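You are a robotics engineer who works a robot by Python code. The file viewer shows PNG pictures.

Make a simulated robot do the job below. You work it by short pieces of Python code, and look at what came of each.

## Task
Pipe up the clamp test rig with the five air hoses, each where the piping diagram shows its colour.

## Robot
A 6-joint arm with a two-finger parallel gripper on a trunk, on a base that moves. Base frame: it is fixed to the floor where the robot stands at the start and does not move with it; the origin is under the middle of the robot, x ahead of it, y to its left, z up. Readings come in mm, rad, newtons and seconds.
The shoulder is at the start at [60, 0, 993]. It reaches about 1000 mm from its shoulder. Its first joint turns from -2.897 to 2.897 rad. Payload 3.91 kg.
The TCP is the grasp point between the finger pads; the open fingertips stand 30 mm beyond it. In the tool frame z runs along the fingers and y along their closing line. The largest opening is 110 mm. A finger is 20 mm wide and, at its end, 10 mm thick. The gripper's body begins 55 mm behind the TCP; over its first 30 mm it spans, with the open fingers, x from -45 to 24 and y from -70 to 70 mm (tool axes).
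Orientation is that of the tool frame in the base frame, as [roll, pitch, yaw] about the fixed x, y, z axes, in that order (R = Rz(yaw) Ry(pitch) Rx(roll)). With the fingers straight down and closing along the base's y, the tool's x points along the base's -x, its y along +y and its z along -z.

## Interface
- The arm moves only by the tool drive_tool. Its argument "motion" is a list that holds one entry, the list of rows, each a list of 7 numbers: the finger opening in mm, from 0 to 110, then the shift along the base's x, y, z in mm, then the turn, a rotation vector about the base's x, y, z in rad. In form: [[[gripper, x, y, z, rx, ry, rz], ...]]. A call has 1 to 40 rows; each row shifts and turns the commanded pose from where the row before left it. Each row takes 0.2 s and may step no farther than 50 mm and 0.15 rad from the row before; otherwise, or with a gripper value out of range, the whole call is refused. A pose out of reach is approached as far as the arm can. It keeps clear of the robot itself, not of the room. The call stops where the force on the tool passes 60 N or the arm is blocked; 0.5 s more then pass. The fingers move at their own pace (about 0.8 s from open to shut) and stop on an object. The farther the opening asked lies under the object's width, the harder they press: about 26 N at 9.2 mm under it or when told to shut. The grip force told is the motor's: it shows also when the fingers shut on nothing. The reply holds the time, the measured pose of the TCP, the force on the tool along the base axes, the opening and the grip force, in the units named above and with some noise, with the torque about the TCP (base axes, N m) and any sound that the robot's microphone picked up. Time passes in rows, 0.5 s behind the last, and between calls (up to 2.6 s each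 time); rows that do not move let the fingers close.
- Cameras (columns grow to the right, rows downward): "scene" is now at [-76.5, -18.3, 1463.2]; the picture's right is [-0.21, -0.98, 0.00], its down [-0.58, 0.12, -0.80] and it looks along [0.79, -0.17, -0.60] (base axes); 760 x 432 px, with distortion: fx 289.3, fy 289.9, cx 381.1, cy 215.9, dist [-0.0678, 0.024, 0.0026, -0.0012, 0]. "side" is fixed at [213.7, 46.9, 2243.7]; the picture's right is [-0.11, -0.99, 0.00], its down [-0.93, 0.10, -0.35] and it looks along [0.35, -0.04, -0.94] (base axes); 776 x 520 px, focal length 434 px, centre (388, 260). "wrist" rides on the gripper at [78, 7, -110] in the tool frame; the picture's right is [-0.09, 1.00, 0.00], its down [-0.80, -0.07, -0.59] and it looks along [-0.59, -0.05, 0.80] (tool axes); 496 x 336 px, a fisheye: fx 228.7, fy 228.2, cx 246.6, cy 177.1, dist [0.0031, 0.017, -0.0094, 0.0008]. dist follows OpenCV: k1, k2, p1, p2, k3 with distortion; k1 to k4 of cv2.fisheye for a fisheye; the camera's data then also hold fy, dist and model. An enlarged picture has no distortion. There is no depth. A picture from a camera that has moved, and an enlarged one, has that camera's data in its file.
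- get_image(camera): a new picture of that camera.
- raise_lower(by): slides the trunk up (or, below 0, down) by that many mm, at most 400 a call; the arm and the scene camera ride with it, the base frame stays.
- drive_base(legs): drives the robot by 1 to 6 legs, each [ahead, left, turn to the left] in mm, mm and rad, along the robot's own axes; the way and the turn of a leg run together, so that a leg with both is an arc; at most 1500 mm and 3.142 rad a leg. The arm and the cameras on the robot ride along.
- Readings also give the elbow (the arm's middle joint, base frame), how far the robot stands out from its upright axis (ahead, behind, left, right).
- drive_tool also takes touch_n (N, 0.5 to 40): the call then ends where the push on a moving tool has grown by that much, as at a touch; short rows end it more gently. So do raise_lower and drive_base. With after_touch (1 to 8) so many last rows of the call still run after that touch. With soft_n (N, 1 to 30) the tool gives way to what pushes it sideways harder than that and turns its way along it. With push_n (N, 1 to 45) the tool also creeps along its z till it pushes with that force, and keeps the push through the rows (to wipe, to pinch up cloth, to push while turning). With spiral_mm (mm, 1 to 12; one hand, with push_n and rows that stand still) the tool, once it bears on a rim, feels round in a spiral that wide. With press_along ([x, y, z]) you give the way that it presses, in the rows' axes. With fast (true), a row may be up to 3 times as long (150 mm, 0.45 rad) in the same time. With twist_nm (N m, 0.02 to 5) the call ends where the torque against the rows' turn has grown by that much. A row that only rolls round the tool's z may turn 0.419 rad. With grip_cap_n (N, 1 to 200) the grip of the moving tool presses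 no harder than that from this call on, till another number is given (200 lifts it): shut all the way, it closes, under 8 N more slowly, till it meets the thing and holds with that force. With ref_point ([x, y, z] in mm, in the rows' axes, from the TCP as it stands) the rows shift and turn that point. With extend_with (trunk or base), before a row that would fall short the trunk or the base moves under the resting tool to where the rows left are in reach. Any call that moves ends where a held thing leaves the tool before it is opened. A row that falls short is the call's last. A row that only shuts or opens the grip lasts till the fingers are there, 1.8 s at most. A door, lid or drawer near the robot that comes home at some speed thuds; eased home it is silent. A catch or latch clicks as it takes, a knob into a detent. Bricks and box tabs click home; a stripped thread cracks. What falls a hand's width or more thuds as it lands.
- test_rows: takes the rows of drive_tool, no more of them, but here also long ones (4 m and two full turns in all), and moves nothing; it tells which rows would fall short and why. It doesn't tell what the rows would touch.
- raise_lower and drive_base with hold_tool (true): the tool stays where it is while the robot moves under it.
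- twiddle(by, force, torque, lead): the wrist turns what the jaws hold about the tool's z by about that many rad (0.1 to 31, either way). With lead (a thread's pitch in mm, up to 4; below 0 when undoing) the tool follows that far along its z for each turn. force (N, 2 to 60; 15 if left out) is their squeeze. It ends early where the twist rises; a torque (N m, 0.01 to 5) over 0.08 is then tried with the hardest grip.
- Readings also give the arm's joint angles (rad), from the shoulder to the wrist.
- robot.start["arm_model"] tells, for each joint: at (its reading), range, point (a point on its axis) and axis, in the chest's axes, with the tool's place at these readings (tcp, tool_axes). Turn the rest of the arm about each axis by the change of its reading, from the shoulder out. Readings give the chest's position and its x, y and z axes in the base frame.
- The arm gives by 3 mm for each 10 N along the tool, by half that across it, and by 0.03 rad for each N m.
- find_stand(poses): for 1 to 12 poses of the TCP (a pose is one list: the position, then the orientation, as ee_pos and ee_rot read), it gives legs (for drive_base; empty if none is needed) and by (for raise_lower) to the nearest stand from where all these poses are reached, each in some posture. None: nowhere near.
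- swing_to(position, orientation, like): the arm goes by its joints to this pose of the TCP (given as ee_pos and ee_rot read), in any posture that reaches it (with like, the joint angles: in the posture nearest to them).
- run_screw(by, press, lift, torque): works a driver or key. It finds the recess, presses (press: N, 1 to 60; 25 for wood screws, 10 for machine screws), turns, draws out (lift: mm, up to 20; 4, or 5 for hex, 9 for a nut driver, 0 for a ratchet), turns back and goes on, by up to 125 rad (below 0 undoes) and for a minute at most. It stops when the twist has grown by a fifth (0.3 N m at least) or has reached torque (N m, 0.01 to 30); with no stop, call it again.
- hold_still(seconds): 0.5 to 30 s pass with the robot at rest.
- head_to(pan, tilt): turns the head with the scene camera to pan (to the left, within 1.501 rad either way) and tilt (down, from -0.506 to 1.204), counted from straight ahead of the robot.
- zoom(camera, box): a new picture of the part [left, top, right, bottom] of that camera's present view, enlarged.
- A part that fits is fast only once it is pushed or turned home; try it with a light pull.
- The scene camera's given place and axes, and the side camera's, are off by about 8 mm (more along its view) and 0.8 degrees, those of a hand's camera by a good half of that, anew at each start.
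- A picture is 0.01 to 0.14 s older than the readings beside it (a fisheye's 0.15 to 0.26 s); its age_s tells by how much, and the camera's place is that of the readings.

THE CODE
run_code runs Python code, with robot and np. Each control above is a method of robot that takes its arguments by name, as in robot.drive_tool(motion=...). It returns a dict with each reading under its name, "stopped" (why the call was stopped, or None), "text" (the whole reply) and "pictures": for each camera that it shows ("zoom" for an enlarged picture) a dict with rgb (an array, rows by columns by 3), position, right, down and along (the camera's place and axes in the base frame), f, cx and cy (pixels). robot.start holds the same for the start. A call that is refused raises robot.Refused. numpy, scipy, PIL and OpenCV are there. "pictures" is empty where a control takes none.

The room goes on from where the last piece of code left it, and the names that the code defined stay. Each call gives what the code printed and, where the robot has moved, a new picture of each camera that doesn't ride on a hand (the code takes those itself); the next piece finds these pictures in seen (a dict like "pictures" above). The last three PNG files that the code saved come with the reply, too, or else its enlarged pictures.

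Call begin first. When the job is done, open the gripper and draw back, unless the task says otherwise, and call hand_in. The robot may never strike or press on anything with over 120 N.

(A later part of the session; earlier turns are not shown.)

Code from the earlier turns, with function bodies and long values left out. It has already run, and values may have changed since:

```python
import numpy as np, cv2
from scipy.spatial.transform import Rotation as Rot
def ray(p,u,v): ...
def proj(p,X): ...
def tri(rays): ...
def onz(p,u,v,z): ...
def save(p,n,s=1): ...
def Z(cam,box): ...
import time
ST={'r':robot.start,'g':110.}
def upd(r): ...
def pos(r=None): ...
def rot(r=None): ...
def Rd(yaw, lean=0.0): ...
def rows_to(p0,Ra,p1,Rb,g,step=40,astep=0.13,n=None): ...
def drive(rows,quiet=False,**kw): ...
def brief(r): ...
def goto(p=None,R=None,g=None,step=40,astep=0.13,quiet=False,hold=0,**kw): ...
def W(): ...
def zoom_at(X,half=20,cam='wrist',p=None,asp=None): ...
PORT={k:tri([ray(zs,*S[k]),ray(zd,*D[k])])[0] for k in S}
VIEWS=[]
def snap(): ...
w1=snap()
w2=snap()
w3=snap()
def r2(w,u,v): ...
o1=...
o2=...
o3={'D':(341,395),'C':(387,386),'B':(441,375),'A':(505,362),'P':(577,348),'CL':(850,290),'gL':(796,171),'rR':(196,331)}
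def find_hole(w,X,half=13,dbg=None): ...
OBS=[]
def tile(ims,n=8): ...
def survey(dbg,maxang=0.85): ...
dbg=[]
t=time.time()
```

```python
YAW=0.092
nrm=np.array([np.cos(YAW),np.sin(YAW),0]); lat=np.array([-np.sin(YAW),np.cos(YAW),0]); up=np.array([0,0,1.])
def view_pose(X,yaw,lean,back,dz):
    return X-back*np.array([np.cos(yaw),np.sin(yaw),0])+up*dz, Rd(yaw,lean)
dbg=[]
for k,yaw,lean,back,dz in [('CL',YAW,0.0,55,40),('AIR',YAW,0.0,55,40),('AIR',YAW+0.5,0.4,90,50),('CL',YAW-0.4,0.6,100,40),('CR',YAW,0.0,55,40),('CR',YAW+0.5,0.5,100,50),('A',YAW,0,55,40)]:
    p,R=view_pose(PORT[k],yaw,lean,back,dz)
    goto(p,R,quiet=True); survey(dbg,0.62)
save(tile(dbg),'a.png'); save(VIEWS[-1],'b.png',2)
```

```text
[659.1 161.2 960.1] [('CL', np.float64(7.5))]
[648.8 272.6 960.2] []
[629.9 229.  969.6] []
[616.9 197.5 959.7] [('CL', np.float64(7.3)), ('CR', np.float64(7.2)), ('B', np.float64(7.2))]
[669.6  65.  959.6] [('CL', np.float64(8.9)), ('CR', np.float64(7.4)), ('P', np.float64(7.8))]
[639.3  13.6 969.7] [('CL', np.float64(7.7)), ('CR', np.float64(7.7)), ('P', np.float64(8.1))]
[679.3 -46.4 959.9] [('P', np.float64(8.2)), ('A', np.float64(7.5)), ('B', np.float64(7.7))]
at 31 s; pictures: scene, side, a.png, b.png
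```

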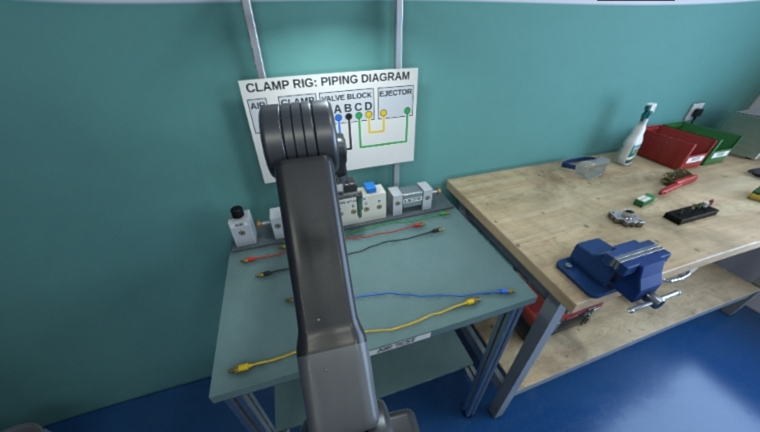

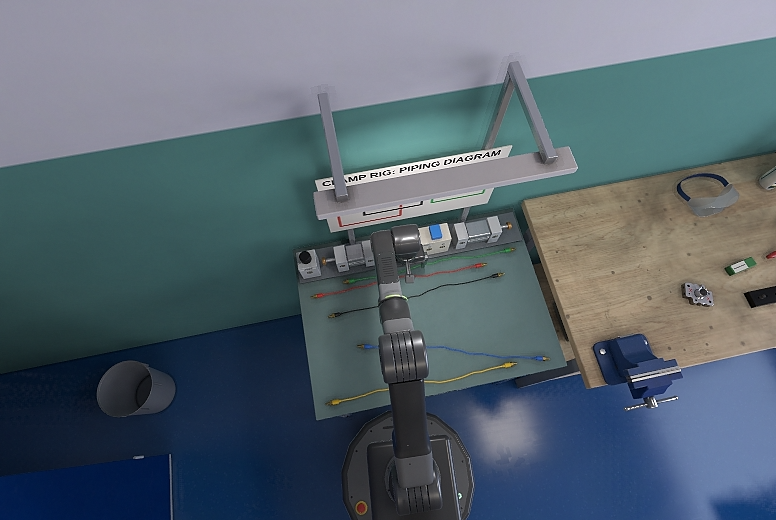

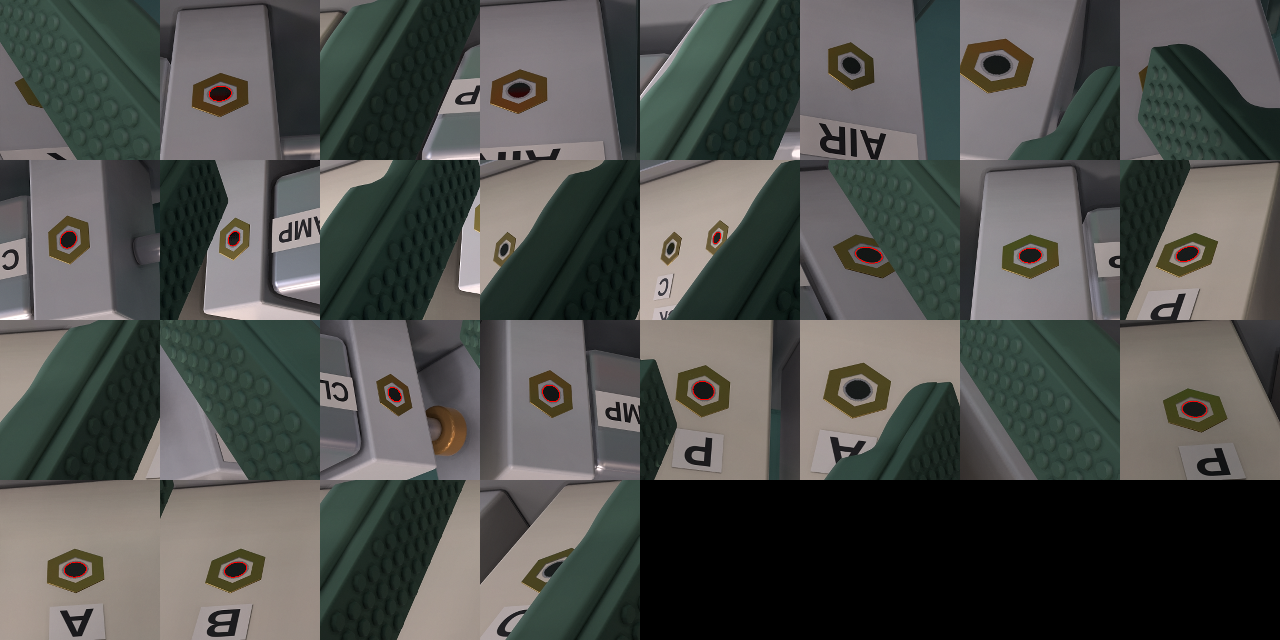

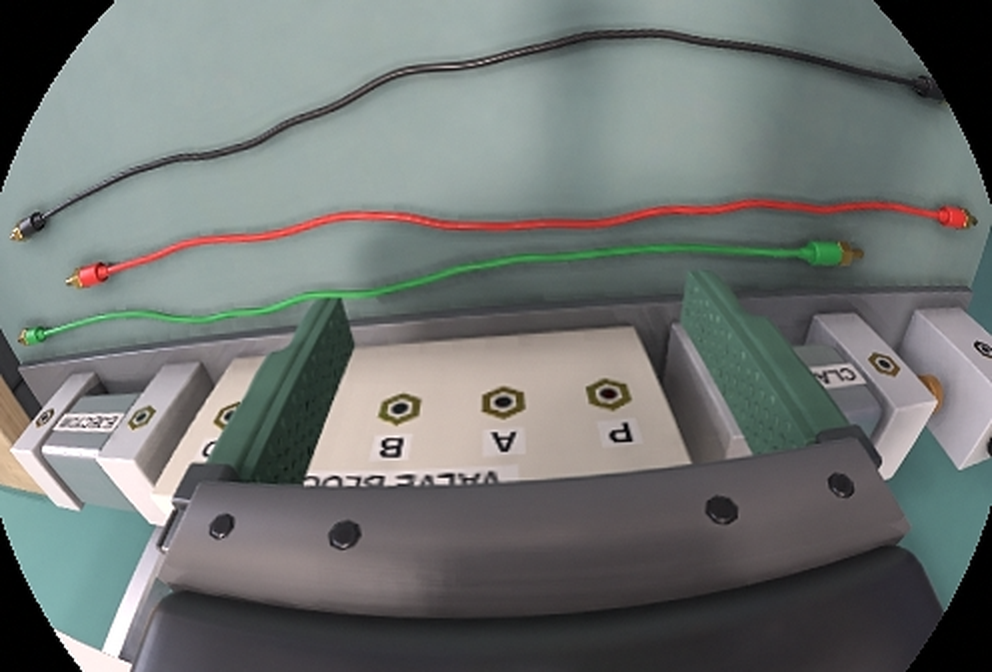

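```python
PORT['AIR']=np.array([703.5,267,919.5])
dbg=[]
for k,yaw,lean,back,dz in [('AIR',YAW,0.0,55,40),('AIR',YAW+0.5,0.4,90,50),('AIR',YAW-0.3,0.6,90,40),('C',YAW,0.0,55,40),('D',YAW-0.5,0.5,90,50),('EL',YAW,0.0,55,40),('EL',YAW+0.3,0.5,100,40),('ER',YAW,0.1,60,40),('ER',YAW-0.6,0.5,90,50)]:
    p,R=view_pose(PORT[k],yaw,lean,back,dz)
    goto(p,R,quiet=True); survey(dbg,0.5); print(ST['r']['joint angles'],ST['r']['trunk travel left (down, up)'])
save(tile(dbg),'a.png'); save(VIEWS[-1],'b.png',2)
```

```text
[650.3 262.1 959.1] [('AIR', np.float64(7.6))]
[-0.518, 0.895, 0.0, 0.92, 0.002, 1.33, 0.428] [-408.0, 132.0]
[627.4 216.8 968.9] [('AIR', np.float64(7.7))]
[-0.456, 0.66, 0.0, 1.351, 0.07, 0.737, -0.178] [-408.0, 132.0]
[615.  286.1 961.1] [('AIR', np.float64(7.7))]
[-0.698, 0.73, 0.0, 1.468, -0.757, 0.7, 1.438] [-408.0, 132.0]
Traceback (most recent call last):
  File "code10", line 6, in <module>
    goto(p,R,quiet=True); survey(dbg,0.5); print(ST['r']['joint angles'],ST['r']['trunk travel left (down, up)'])
                          ~~~~~~^^^^^^^^^
  File "code8", line 42, in survey
    h=find_hole(w,X,dbg=dbg)
  File "code8", line 21, in find_hole
    if not(0.97<A/Ae<1.03 and 5<dia<14): continue
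                ~^~~
ZeroDivisionError: float division by zero
at 42 s; pictures: scene, side, 121_zoom.png, 122_zoom.png, 123_zoom.png
```

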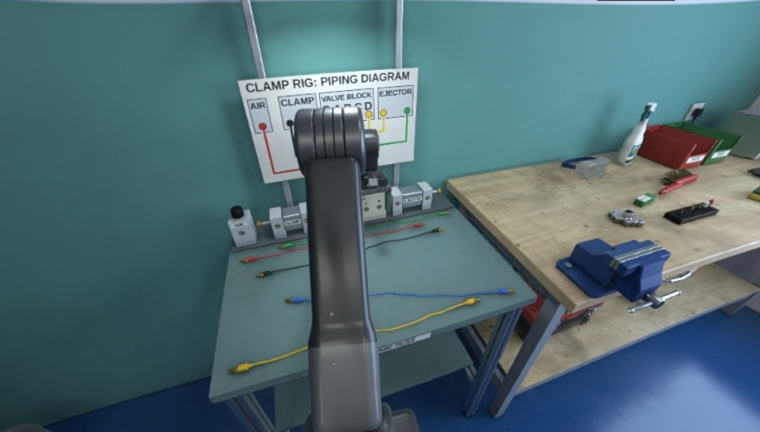

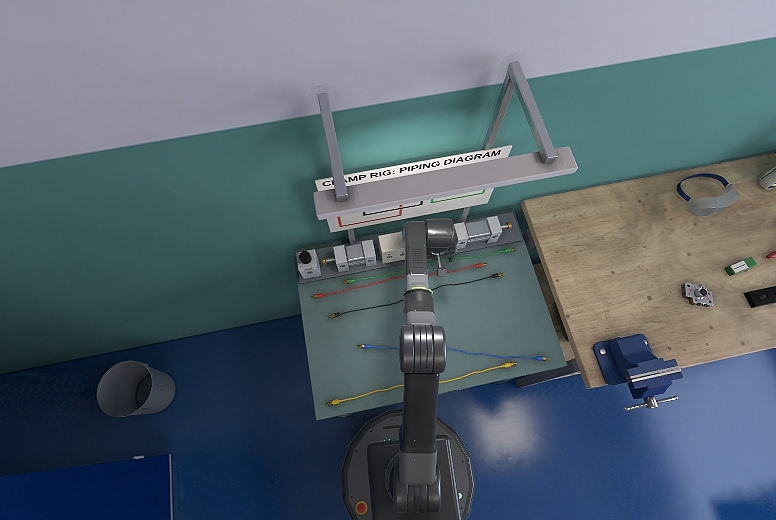

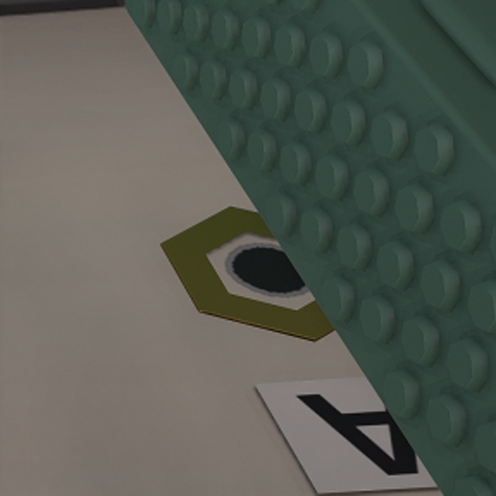

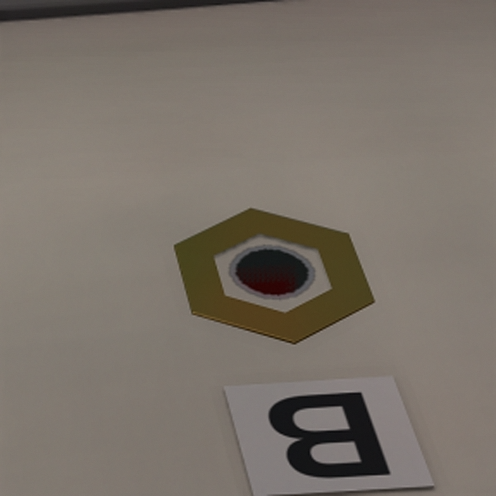

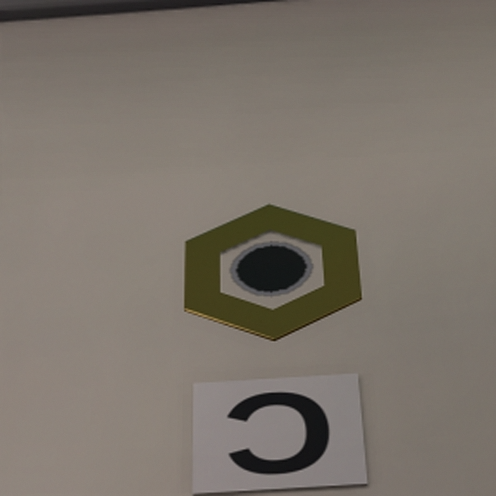

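```python
def find_hole(w,X,half=13,dbg=None):
    u,v=proj(w,X)[0]
    if not(half<u<496-half and half<v<336-half): return None
    z=Z('wrist',[u-half,v-half,u+half,v+half])
    g=cv2.GaussianBlur(z['rgb'],(0,0),2).astype(float)
    c=proj(z,X)[0]; dist=(X-z['position'])@z['along']; s=z['f']/dist
    gray=g[...,1:].max(2)
    best=None
    for th in (50,65,80):
        m=(gray<th).astype(np.uint8)
        cs,_=cv2.findContours(m,cv2.RETR_LIST,cv2.CHAIN_APPROX_NONE)
        for ct in cs:
            if len(ct)<40: continue
            e=cv2.fitEllipse(ct); A=cv2.contourArea(ct); Ae=np.pi*e[1][0]*e[1][1]/4
            if not Ae>10: continue
            dia=max(e[1])/s
            if not(0.97<A/Ae<1.03 and 5<dia<14): continue
            pts=ct[:,0].astype(float)-e[0]; a=np.radians(e[2]); q=pts@np.array([[np.cos(a),-np.sin(a)],[np.sin(a),np.cos(a)]])
            res=np.std(np.hypot(q[:,0]/e[1][0]*2,q[:,1]/e[1][1]*2))
            d=np.hypot(*(np.array(e[0])-c))/s
            if res<0.03 and d<9 and (best is None or res<best[0]): best=(res,e,dia)
    if dbg is not None:
        im=z['rgb'].copy()
        if best: cv2.ellipse(im,best[1],(255,0,0),2)
        dbg.append(cv2.resize(im,(160,160)))
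    if best is None: return None
    return z,best[1][0],best[2]
OBS=[o for o in OBS if o['view']<len(VIEWS)]
dbg=[]
for k,yaw,lean,back,dz in [('C',YAW,0.0,55,40),('D',YAW-0.5,0.5,90,50),('EL',YAW,0.0,55,40),('EL',YAW+0.3,0.5,100,40),('ER',YAW,0.1,60,40),('ER',YAW-0.6,0.5,90,50)]:
    p,R=view_pose(PORT[k],yaw,lean,back,dz)
    goto(p,R,quiet=True); survey(dbg,0.5); print(ST['r']['joint angles'],ST['r']['trunk travel left (down, up)'])
save(tile(dbg),'a.png')
from scipy.optimize import least_squares
keys=list(PORT)
def resid(x,obs):
    dR=Rot.from_rotvec(x[3:6]).as_matrix(); out=[]
    for o in obs:
        X=x[6+3*keys.index(o['k']):][:3]
        cp=o['cp']+o['cR']@x[:3]; c=(o['cR']@dR).T@(X-cp)
        out+=[c[0]-o['xy'][0]*c[2],c[1]-o['xy'][1]*c[2]]
    return np.r_[out,x[:3]/5*0.3,x[3:6]/0.008*0.3]
x0=np.r_[np.zeros(6),np.concatenate([PORT[k] for k in keys])]
sol=least_squares(resid,x0,args=(OBS,),loss='soft_l1',f_scale=0.4)
print(sol.x[:3],np.degrees(sol.x[3:6]))
for i,k in enumerate(keys): print(k,sol.x[6+3*i:9+3*i])
rs=resid(sol.x,OBS)[:-6].reshape(-1,2)
for o,e in zip(OBS,rs): print(o['view'],o['k'],e,end='; ')
```

```text
[ 688.6 -138.8  960.8] [('B', np.float64(8.1)), ('C', np.float64(7.7)), ('D', np.float64(7.7))]
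[0.113, 0.887, 0.0, 0.932, -0.003, 1.325, -0.208] [-408.0, 132.0]
[ 663.4 -142.6  971.3] [('C', np.float64(7.6)), ('D', np.float64(7.4)), ('EL', np.float64(7.3))]
[0.079, 0.665, 0.0, 1.44, -0.29, 0.585, 0.534] [-408.0, 132.0]
[ 698.6 -253.9  961.6] [('D', np.float64(8.2)), ('EL', np.float64(7.5))]
[0.283, 0.991, 0.0, 0.73, 0.0, 1.419, -0.377] [-408.0, 132.0]
[ 661.3 -285.5  960.9] [('C', np.float64(7.6)), ('D', np.float64(7.7)), ('EL', np.float64(7.7)), ('ER', np.float64(7.9))]
[0.463, 0.815, 0.0, 1.058, 0.442, 0.974, -1.049] [-408.0, 132.0]
[ 703.6 -368.3  961.9] [('ER', np.float64(7.6))]
[0.443, 1.105, 0.0, 0.496, 0.051, 1.456, -0.541] [-408.0, 132.0]
[ 687.8 -318.5  971.7] [('ER', np.float64(7.4))]
[0.358, 0.82, 0.0, 1.117, -0.105, 0.717, 0.209] [-408.0, 132.0]
[-5.84 -6.79 14.59] [-0.23 -0.05 -0.13]
AIR [706.38 260.39 910.8 ]
CL [716.58 153.69 910.58]
CR [725.76  59.88 910.59]
P [731.24  -3.39 910.72]
A [735.38 -48.39 910.6 ]
B [739.31 -92.73 910.93]
C [ 742.71 -137.38  911.81]
D [ 747.5  -182.37  911.8 ]
EL [ 754.29 -250.3   912.17]
ER [ 763.9  -363.29  912.55]
0 CL [0.45 0.98]; 0 P [0.03 0.34]; 0 A [-0.05 -0.02]; 0 B [ 0.38 -0.09]; 0 C [0.11 0.29]; 0 D [0.3  0.22]; 0 ER [ 0.01 -0.16]; 1 CL [ 0.17 -0.33]; 4 CL [0.27 0.64]; 4 CR [0.19 0.48]; 4 B [-0.79  0.05]; 5 CL [-0.7 -0.9]; 5 CR [ 0.09 -1.07]; 5 P [ 0.17 -1.58]; 6 CL [-0.45 -0.2 ]; 6 CR [-0.24 -0.03]; 6 P [-0.19 -0.17]; 7 P [0.06 0.35]; 7 A [0.05 0.03]; 7 B [ 0.62 -0.14]; 8 AIR [-0.75  0.09]; 9 AIR [0.24 0.75]; 10 AIR [ 0.03 -2.39]; 11 B [-0.62  0.42]; 11 C [-0.32  0.28]; 11 D [-0.6   0.53]; 12 C [ 0.05 -0.15]; 12 D [-0.09 -0.14]; 12 EL [-0.17 -0.07]; 13 D [ 0.97 -0.34]; 13 EL [0.61 0.04]; 14 C [ 0.18 -0.55]; 14 D [-0.17 -0.37]; 14 EL [-0.31  0.03]; 14 ER [ 0.35 -0.19]; 15 ER [0.09 0.36]; 16 ER [-1.7   0.22];
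at 53 s; pictures: scene, side, a.png
```

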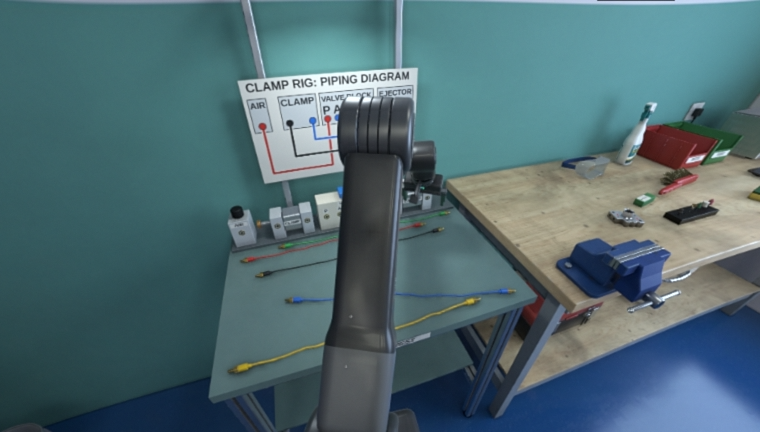

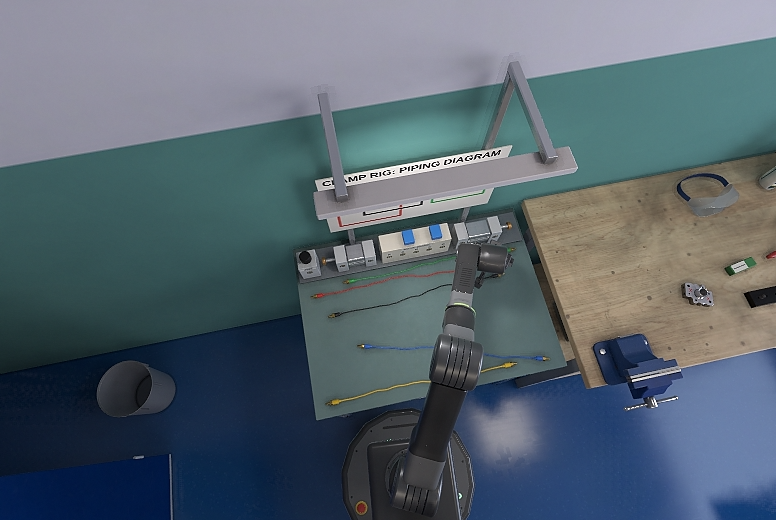

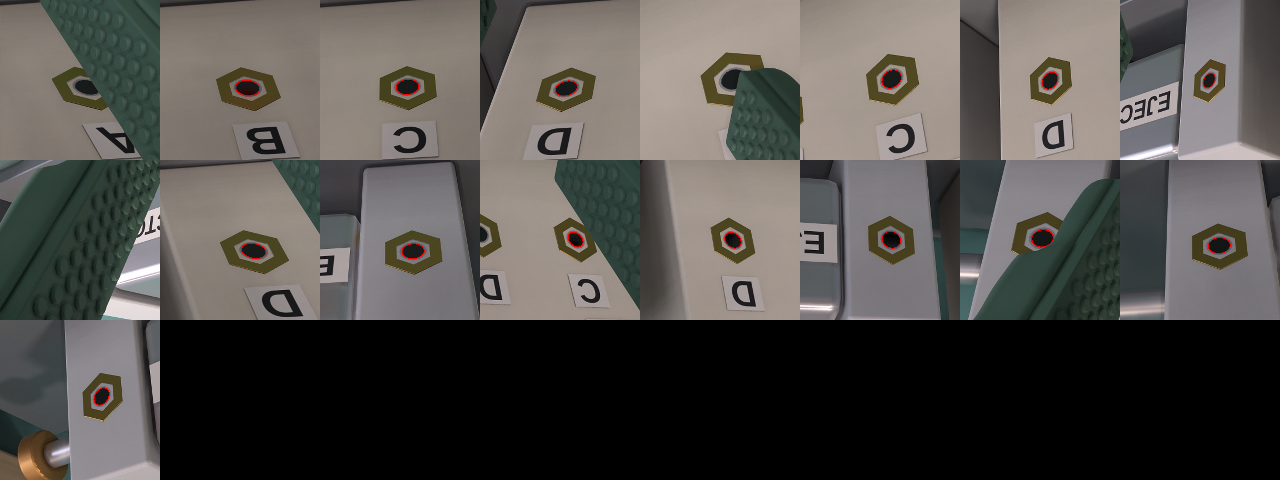

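```python
goto([520,-150,1000],Rd(YAW),quiet=True)
FI=[]
for g in (110,60,16):
    goto(g=g,hold=4,quiet=True); w=snap()
    z=Z('wrist',[150,110,370,250]) ; z=dict(z); z['tp']=w['tp']; z['tR']=w['tR']; z['op']=ST['r']['opening']; FI.append(z); print(z['op'],z['f'],z['cx'],z['cy'],z['rgb'].shape)
for z,n in zip(FI,'abc'):
    im=cv2.resize(z['rgb'],None,fx=2,fy=2,interpolation=cv2.INTER_CUBIC)
    Rm=np.stack([z['right'],z['down'],z['along']],1)
    z2=dict(z); z2['position']=z['position']+Rm@sol.x[:3]; M=Rm@Rot.from_rotvec(sol.x[3:6]).as_matrix(); z2['right'],z2['down'],z2['along']=M.T
    for zz,c in ((z,(255,0,0)),(z2,(255,255,0))):
        for sx in(-10,10):
            for sy in(-1,1):
                u,v=proj(zz,z['tp']+z['tR'].apply([sx,sy*z['op']/2,30]))[0]
                cv2.circle(im,(int(2*u),int(2*v)),3,c,-1)
    save(im,n+'.png')
```

```text
109.9 456.4 212.4 240.7 (496, 496, 3)
59.4 456.4 212.4 240.7 (496, 496, 3)
15.5 456.4 212.4 240.7 (496, 496, 3)
at 61 s; pictures: scene, side, a.png, b.png, c.png
```

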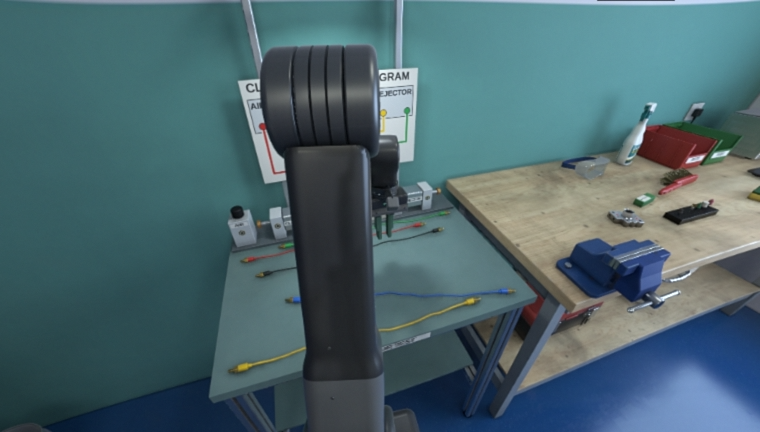

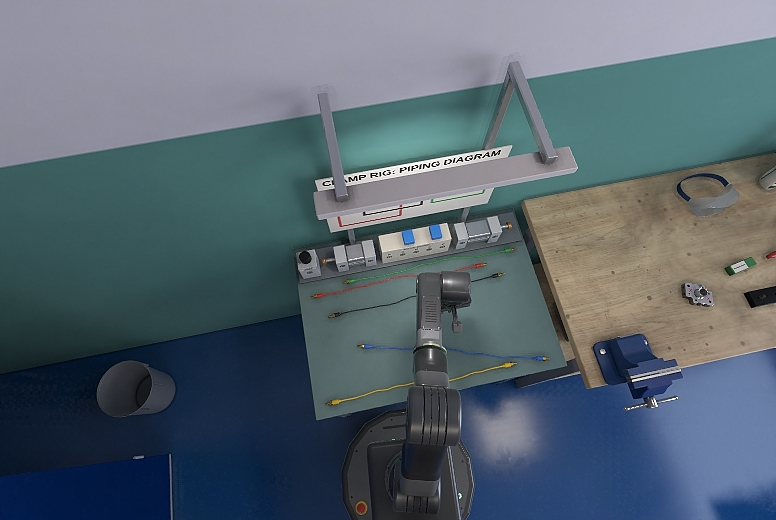

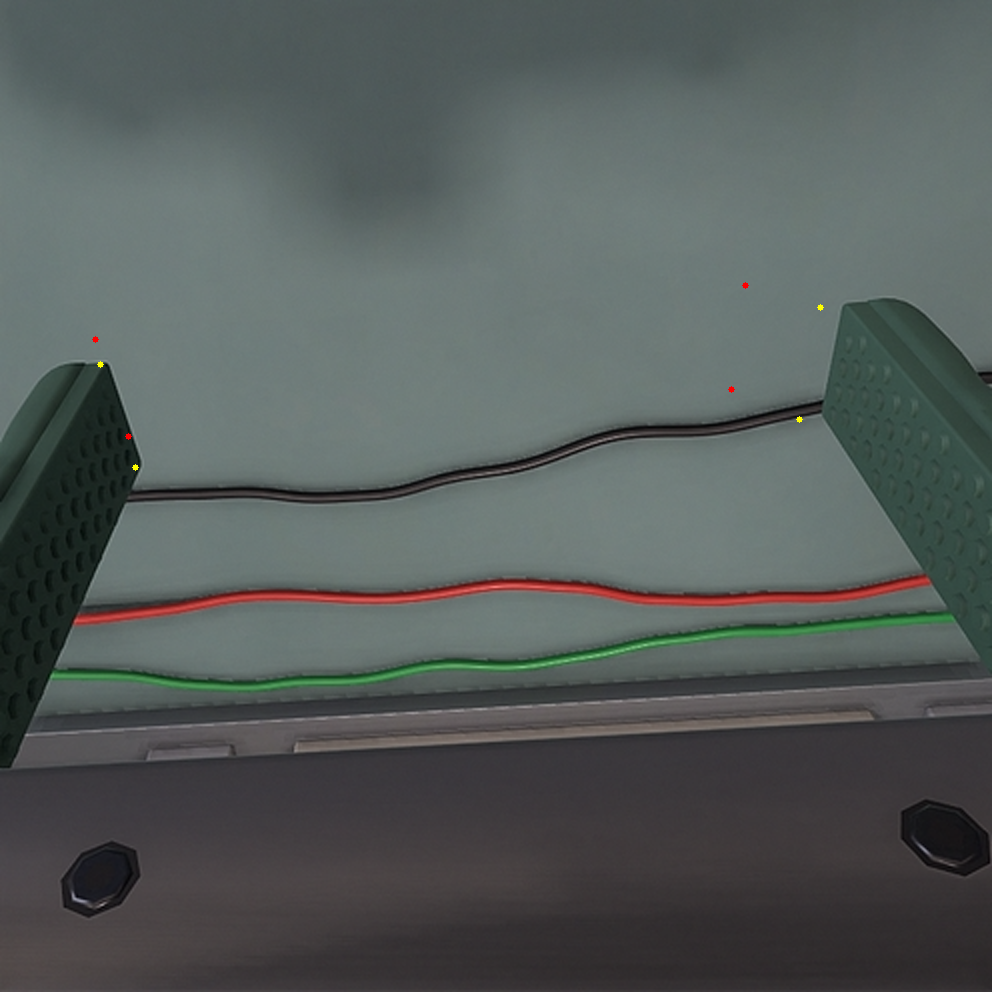

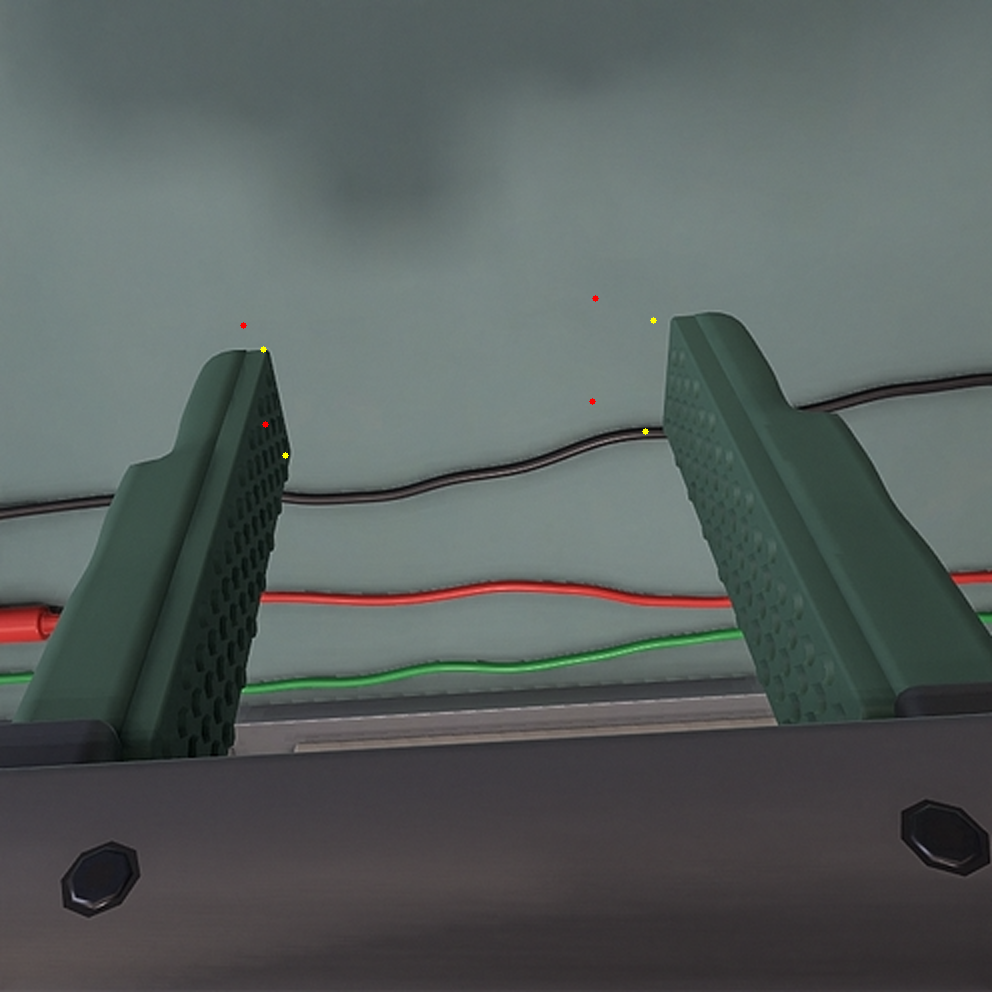

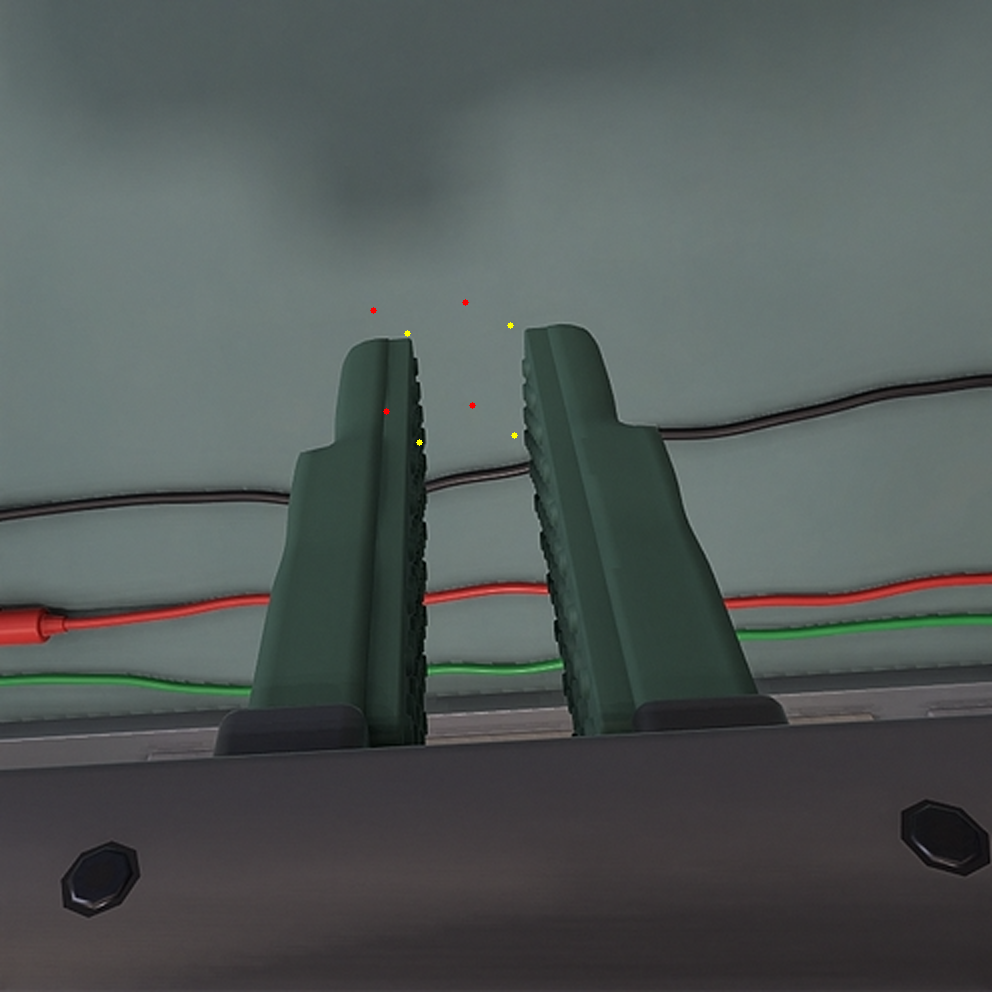

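```python
FP=[(0,1,-1,106,363),(0,-1,-1,141,468),(0,1,1,843,304),(0,-1,1,822,410),(1,1,-1,268,350),(1,-1,-1,290,455),(1,1,1,672,317),(1,-1,1,663,423),(2,1,-1,410,338),(2,1,1,526,329)]
def resid2(x,obs):
    out=list(resid(x[:36],obs)[:-6]); dR=Rot.from_rotvec(x[3:6]).as_matrix()
    for i,sx,sy,u,v in FP:
        z=FI[i]; Rm=np.stack([z['right'],z['down'],z['along']],1)
        X=z['tp']+z['tR'].apply([sx*(10+x[37]),sy*(z['op']/2+x[36]),30+x[38]])
        c=(Rm@dR).T@(X-z['position']-Rm@x[:3])
        out+=[2*(c[0]-(u/2-.25-z['cx'])/z['f']*c[2]),2*(c[1]-(v/2-.25-z['cy'])/z['f']*c[2])]
    return np.r_[out,x[:3]/10*0.3,x[3:6]/0.008*0.3,x[36:39]*0.5]
sol2=least_squares(resid2,np.r_[sol.x,0,0,0],args=(OBS,),loss='soft_l1',f_scale=0.5)
x=sol2.x; print(x[:3],np.degrees(x[3:6]),x[36:])
for i,k in enumerate(keys): print(k,x[6+3*i:9+3*i])
rs=resid2(x,OBS)[:-9].reshape(-1,2)
for o,e in zip(OBS,rs): print(o['view'],o['k'],e,end='; ')
print(); print(rs[len(OBS):]/2)
Pm=x[6:36].reshape(-1,3); print(np.polyfit(Pm[:,1],Pm[:,0],1), np.linalg.norm(np.diff(Pm,axis=0),axis=1))
```

```text
[-7.88 -7.11 15.05] [-0.52  0.06  0.09] [ 0.99 -0.33 -0.07]
AIR [706.4  258.63 911.95]
CL [716.92 151.91 911.51]
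CR [726.01  58.13 911.72]
P [731.81  -5.05 911.41]
A [735.51 -50.16 911.43]
B [739.73 -94.55 911.37]
C [ 743.05 -139.24  912.39]
D [ 747.84 -184.25  912.38]
EL [ 754.37 -252.07  913.  ]
ER [ 764.06 -364.72  913.05]
0 CL [0.21 0.92]; 0 P [0.2  0.26]; 0 A [-0.06 -0.02]; 0 B [ 0.46 -0.33]; 0 C [0.15 0.23]; 0 D [0.33 0.22]; 0 ER [ 0.19 -0.07]; 1 CL [ 0.14 -0.08]; 4 CL [0.37 1.01]; 4 CR [0.26 1.12]; 4 B [-0.6   0.26]; 5 CL [-0.36 -1.04]; 5 CR [ 0.1  -0.78]; 5 P [ 0.06 -1.1 ]; 6 CL [-0.18 -0.91]; 6 CR [-0.25 -0.15]; 6 P [-0.64 -0.25]; 7 P [0.27 0.42]; 7 A [0.05 0.04]; 7 B [ 0.47 -0.01]; 8 AIR [-0.71  0.24]; 9 AIR [0.39 0.48]; 10 AIR [-0.01 -1.94]; 11 B [-0.59  0.19]; 11 C [-0.4   0.26]; 11 D [-0.84  0.68]; 12 C [0.09 0.03]; 12 D [-0.02  0.05]; 12 EL [-0.09  0.25]; 13 D [ 1.03 -0.64]; 13 EL [ 0.65 -0.01]; 14 C [ 0.25 -1.48]; 14 D [-0.19 -1.1 ]; 14 EL [-0.32 -0.25]; 14 ER [ 0.02 -0.2 ]; 15 ER [0.43 0.14]; 16 ER [-1.22  0.23]; 
[[-0.25  0.38]
 [-0.31 -0.36]
 [-0.46  0.12]
 [-0.63  0.65]
 [ 0.04 -0.04]
 [ 0.03 -0.37]
 [ 0.11  0.31]
 [ 0.1   0.6 ]
 [ 0.45 -0.69]
 [ 0.45 -0.74]]
[ -0.09 730.85] [107.24  94.22  63.45  45.26  44.58  44.82  45.27  68.13 113.07]
at 61 s; pictures: none, as the robot has not moved
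```

```python
CAL=x[:6].copy()
for i,k in enumerate(keys): PORT[k]=x[6+3*i:9+3*i].copy()
YAW=0.0915
nrm=np.array([np.cos(YAW),np.sin(YAW),0]); lat=np.array([-np.sin(YAW),np.cos(YAW),0])
def cal(z):
    z=dict(z); Rm=np.stack([z['right'],z['down'],z['along']],1)
    z['position']=z['position']+Rm@CAL[:3]; M=Rm@Rot.from_rotvec(CAL[3:6]).as_matrix(); z['right'],z['down'],z['along']=M.T
    z['tp']=pos(); z['tR']=rot()
    return z
def W(): return cal(robot.get_image(camera='wrist')['pictures']['wrist'])
def Z(cam,box):
    z=robot.zoom(camera=cam,box=[float(b) for b in box])['pictures']['zoom']
    return cal(z) if cam=='wrist' else z
def zw(X,half=30,w=None):
    w=w or W(); u,v=proj(w,X)[0]
    u=np.clip(u,half,496-half); v=np.clip(v,half,336-half)
    return Z('wrist',[u-half,v-half,u+half,v+half])
w=W(); print('cam in tool',rot().inv().apply(w['position']-pos()))
goto([520,-150,900],Rd(YAW),hold=2)
r=goto([520,-150,865],step=2,touch_n=3)
r=upd(robot.hold_still(seconds=0.5)); brief(r)
goto([520,-150,920])
```

```text
cam in tool [ 74.06  -1.22 -93.68]
t 61.9 pos [520.9, -149.6, 902.9] rot [-3.138, -0.003, -3.048] F [0.1, 0.6, 0.1] T [0.0, 0.03, -0.02] op 15.5 gf 0.1 stop None
   > mean force: [0.36, -0.08, -0.38]
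t 65.2 pos [522.0, -148.7, 879.3] rot [-3.138, -0.003, -3.048] F [-0.1, 0.2, -0.4] T [-0.01, -0.04, 0.01] op 15.5 gf 0.0 stop stopped in row 14: the force on the tool changed by as much as was asked; the commanded pose now lies on the row's line, as far along as the tool got
   > stopped in row 14: the force on the tool changed by as much as was asked; the commanded pose now lies on the row's line, as far along as the tool got
t 65.7 pos [521.8, -148.7, 879.5] rot [-3.138, -0.003, -3.048] F [0.5, 0.1, 0.5] T [-0.01, 0.03, 0.01] op 15.5 gf 0.0 stop None
   > mean force: [0.22, 0.42, -0.43]
t 66.5 pos [520.6, -149.6, 920.6] rot [-3.138, -0.003, -3.048] F [-0.3, 0.4, -0.3] T [-0.02, -0.01, 0.0] op 15.5 gf 0.1 stop None
at 66 s; pictures: scene, side
```

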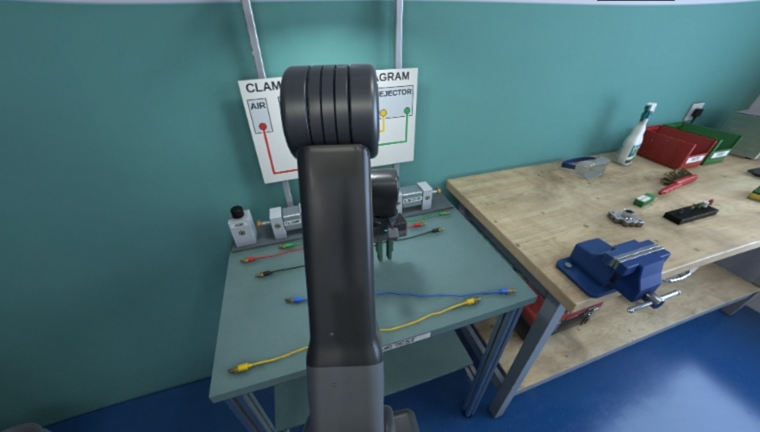

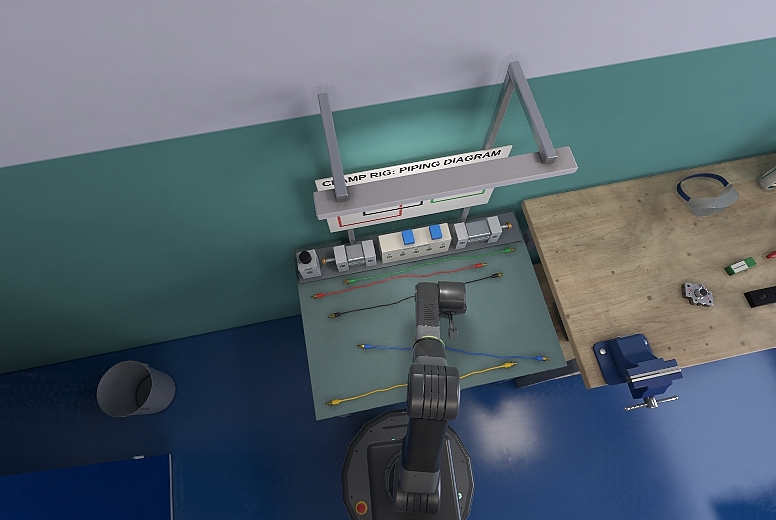

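```python
TZ=849.5; PZ=TZ+7.5
def settle(p=None,R=None,tol=0.4,it=3,quiet=True):
    p=ST['cp'].copy() if p is None else np.array(p,float); R=ST['cR'] if R is None else R
    for i in range(it):
        e=p-pos(); er=(R*rot().inv()).as_rotvec()
        if np.linalg.norm(e)<tol and np.linalg.norm(er)<0.006: break
        if np.linalg.norm(e)>8 or np.linalg.norm(er)>0.1: print('settle: far',e,er); break
        drive([[ST['g'],*map(float,e),*map(float,er)],[ST['g'],0,0,0,0,0,0]],quiet=True)
    ST['cp']=p; ST['cR']=R
    if not quiet: brief(ST['r'])
def ortho(p,c,head=0.,L=60,Wd=40,s=8,e1=None,e2=None,grid=10):
    # picture up = head direction
    c=np.array(c,float)
    a=np.array([np.cos(head),np.sin(head),0]) if e1 is None else e1; b=np.array([np.sin(head),-np.cos(head),0]) if e2 is None else e2
    vv,uu=np.mgrid[0:int(2*L*s),0:int(2*Wd*s)]
    X=c+a*(L-vv[...,None]/s)+b*(uu[...,None]/s-Wd)
    uv=proj(p,X.reshape(-1,3)).reshape(*vv.shape,2).astype(np.float32)
    im=cv2.remap(p['rgb'],uv[...,0],uv[...,1],cv2.INTER_CUBIC)
    if grid:
        for i in range(-int(L//grid),int(L//grid)+1):
            for j in range(-int(Wd//grid),int(Wd//grid)+1):
                cv2.circle(im,(int((Wd+j*grid)*s),int((L-i*grid)*s)),3 if i==j==0 else 1,(255,0,255) if i==j==0 else (255,255,255),-1)
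    return im
wv=cal(VIEWS[7]); kL=onz(wv,930/2,86/2,PZ); print(kL, onz(wv,956/2,217/2,PZ), onz(wv,825/2,253/2,PZ), onz(wv,92/2,275/2,PZ))
goto([kL[0],kL[1],980],Rd(1.7),g=50,hold=2); goto([kL[0],kL[1],925],hold=2)
w=W(); save(w,'a.png',2); z=zw(kL,45,w); save(z,'b.png',2); save(ortho(z,kL,1.7,50,40,8),'c.png')
```

```text
[570.86 179.58 857.  ] [641.09 240.75 857.  ] [680.84 128.31 857.  ] [ 689.01 -304.96  857.  ]
t 70.4 pos [570.7, 181.2, 980.6] rot [3.138, 0.002, -1.442] F [0.5, -0.5, 0.3] T [-0.03, 0.0, -0.03] op 49.6 gf 0.0 stop None
   > mean force: [0.0, 0.14, 0.29]
t 71.4 pos [569.4, 181.8, 924.7] rot [3.138, 0.002, -1.442] F [-0.2, -0.8, -0.8] T [0.01, -0.01, 0.01] op 49.6 gf 0.0 stop None
   > mean force: [0.22, -0.35, -0.23]
at 71 s; pictures: scene, side, a.png, b.png, c.png
```

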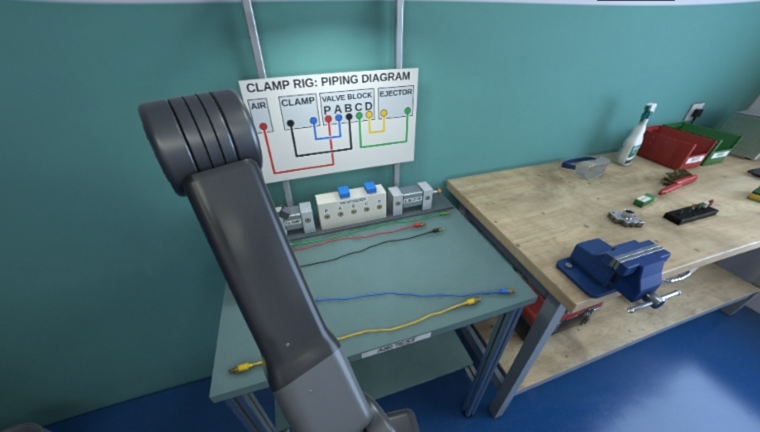

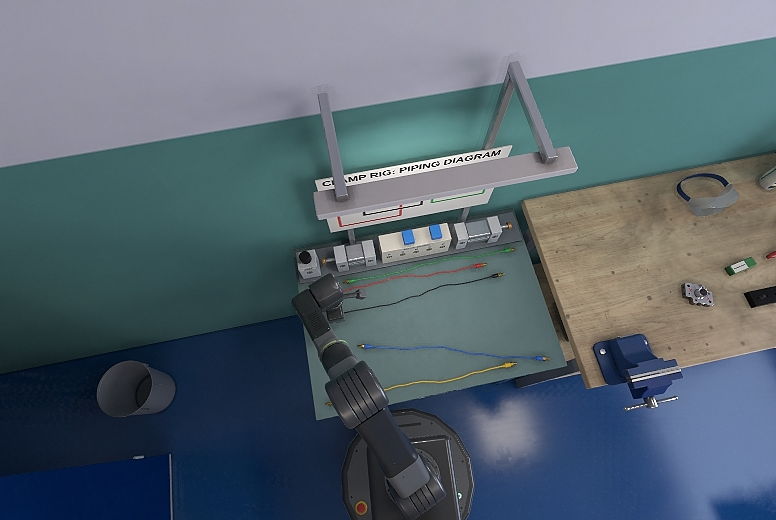

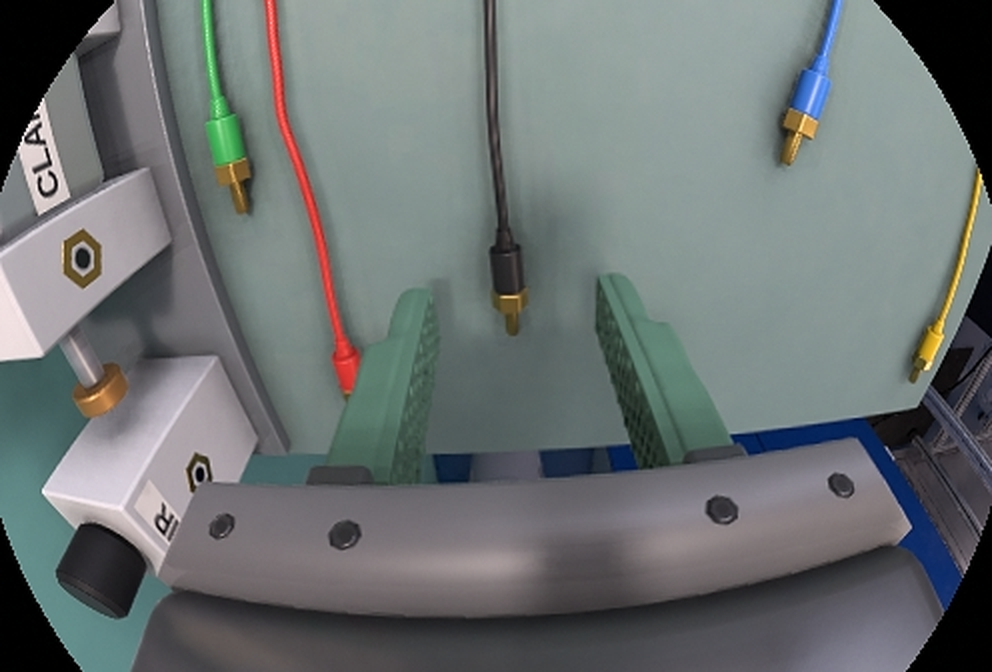

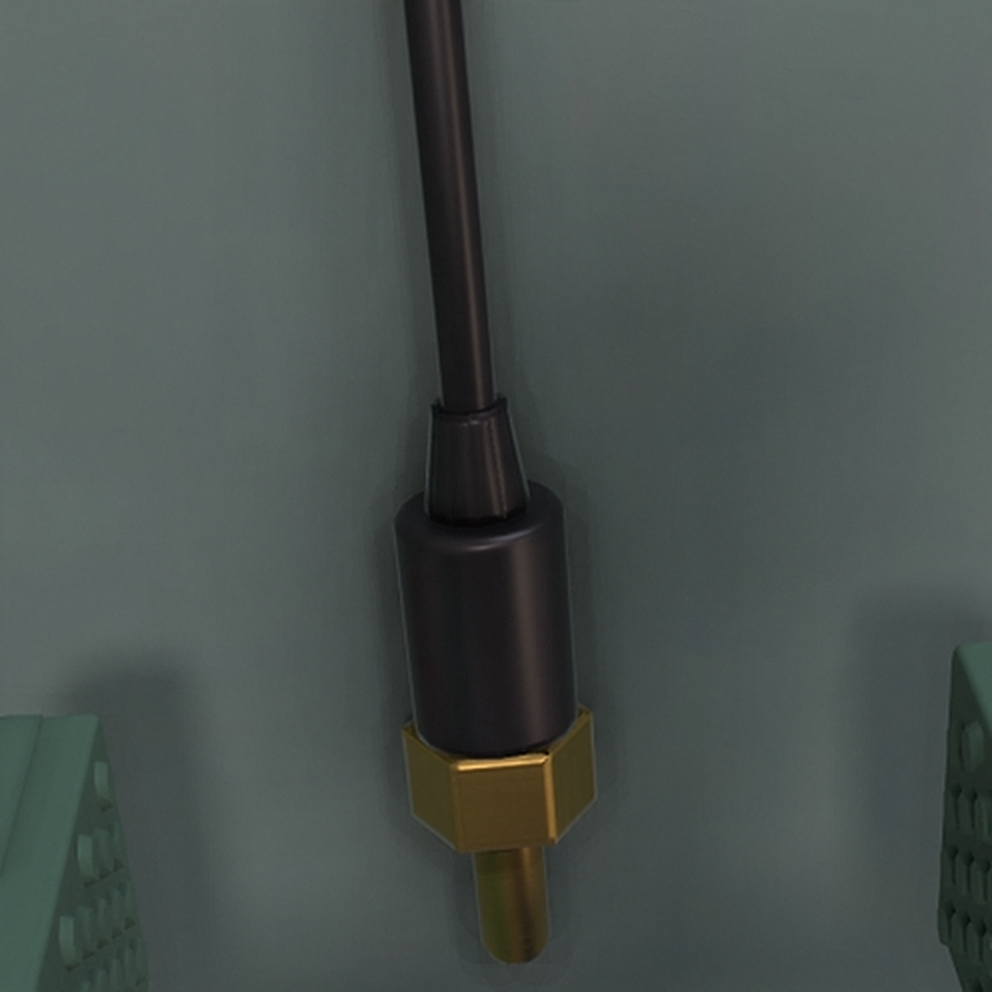

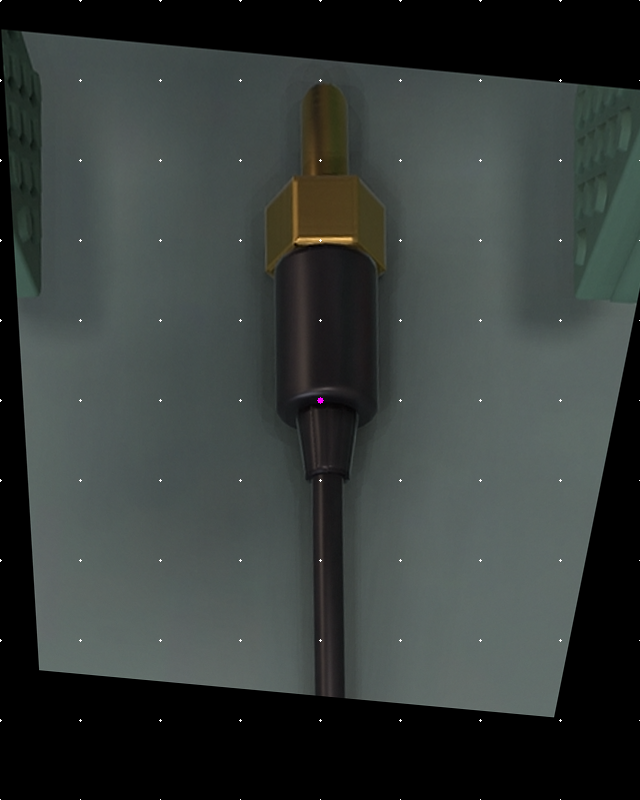

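```python
PZ=TZ+6.5
def tool_ray(p,u,v):
    o,d=ray(p,u,v); Ri=p['tR'].inv(); return Ri.apply(o-p['tp']),Ri.apply(d)
for u,v in [(198,484),(858,438),(160,578),(910,530)]:
    o,d=tool_ray(w,u/2,v/2); print('z=-55',o+d*(-55-o[2])/d[2],' x=24',o+d*(24-o[0])/d[0])
def onface(p,u,v,k='P'):
    o,d=ray(p,u,v); return o+d*((PORT[k]-o)@nrm)/(d@nrm)
print('CL top',onface(w,45/2,355/2,'CL'),'AIR top',onface(w,163/2,568/2,'AIR'),'AIR bottom',onface(w,218/2,357/2,'AIR'))
v2=cal(w2); print('valve top',onface(v2,703/2,462/2),onface(v2,326/2,470/2),'ER top',onface(v2,140/2,447/2,'ER'))
def hv(h): return np.array([np.cos(h),np.sin(h),0.])
def rv(h): return np.array([np.sin(h),-np.cos(h),0.])
def plug_overlay(im,L,Wd,s,c=(255,255,0)):
    # origin = grip point: 11 mm behind the rear of the hex
    def P(a,b): return (int(round((Wd+b)*s)),int(round((L-a)*s)))
    for a0,a1,r in ((-7,11,6.5),(11,19,7.5),(19,34,3)):
        cv2.rectangle(im,P(a0,-r),P(a1,r),c,1)
    return im
def show_plug(z,G,h,name):
    save(plug_overlay(ortho(z,G,h,45,35,9),45,35,9),name)
G=kL+hv(1.7)*5.3+rv(1.7)*0.8; G[2]=PZ; h=1.71
show_plug(z,G,h,'a.png')
```

```text
z=-55 [ 22.43 -56.55 -55.  ]  x=24 [ 24.   -54.89 -56.17]
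z=-55 [ 22.35  56.21 -55.  ]  x=24 [ 24.    54.41 -56.23]
z=-55 [ -25.5  -105.58  -55.  ]  x=24 [ 24.   -54.01 -74.32]
z=-55 [-28.12 109.74 -55.  ]  x=24 [ 24.    53.71 -74.83]
CL top [715.28 169.86 942.47] AIR top [705.95 263.45 959.76] AIR bottom [708.86 231.74 861.8 ]
valve top [729.93  15.46 973.47] [ 750.14 -204.77  963.47] ER top [ 764.9  -373.81  950.01]
at 71 s; pictures: a.png
```

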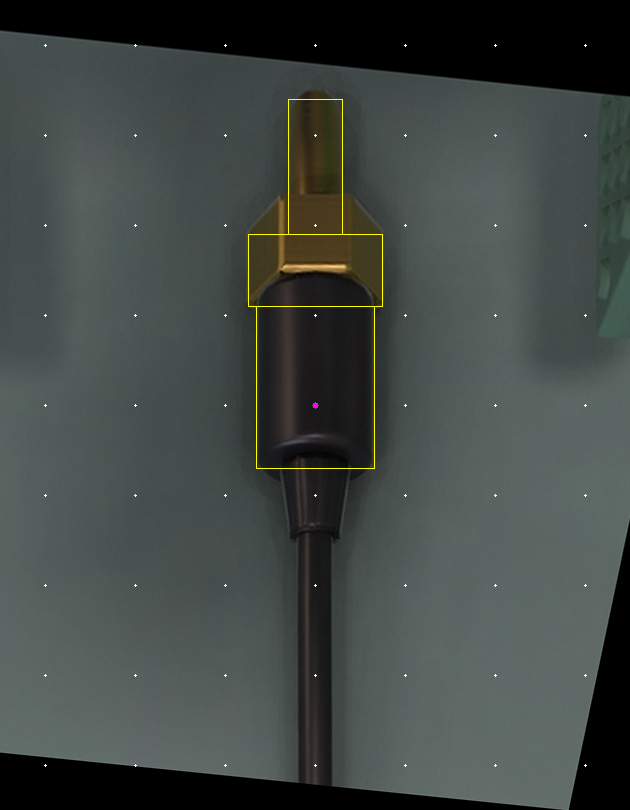

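```python
goto([560,170,1010],quiet=True)
goto([570,120,1010],Rd(YAW,0.6),quiet=True,hold=2); wa=W()
goto([590,-120,1010],Rd(YAW+0.2,0.6),quiet=True,hold=2); wb=W()
save(wa,'a.png',2); save(wb,'b.png',2)
save(Z('side',[330,200,460,310]),'c.png')
```

```text
at 78 s; pictures: scene, side, a.png, b.png, c.png
```

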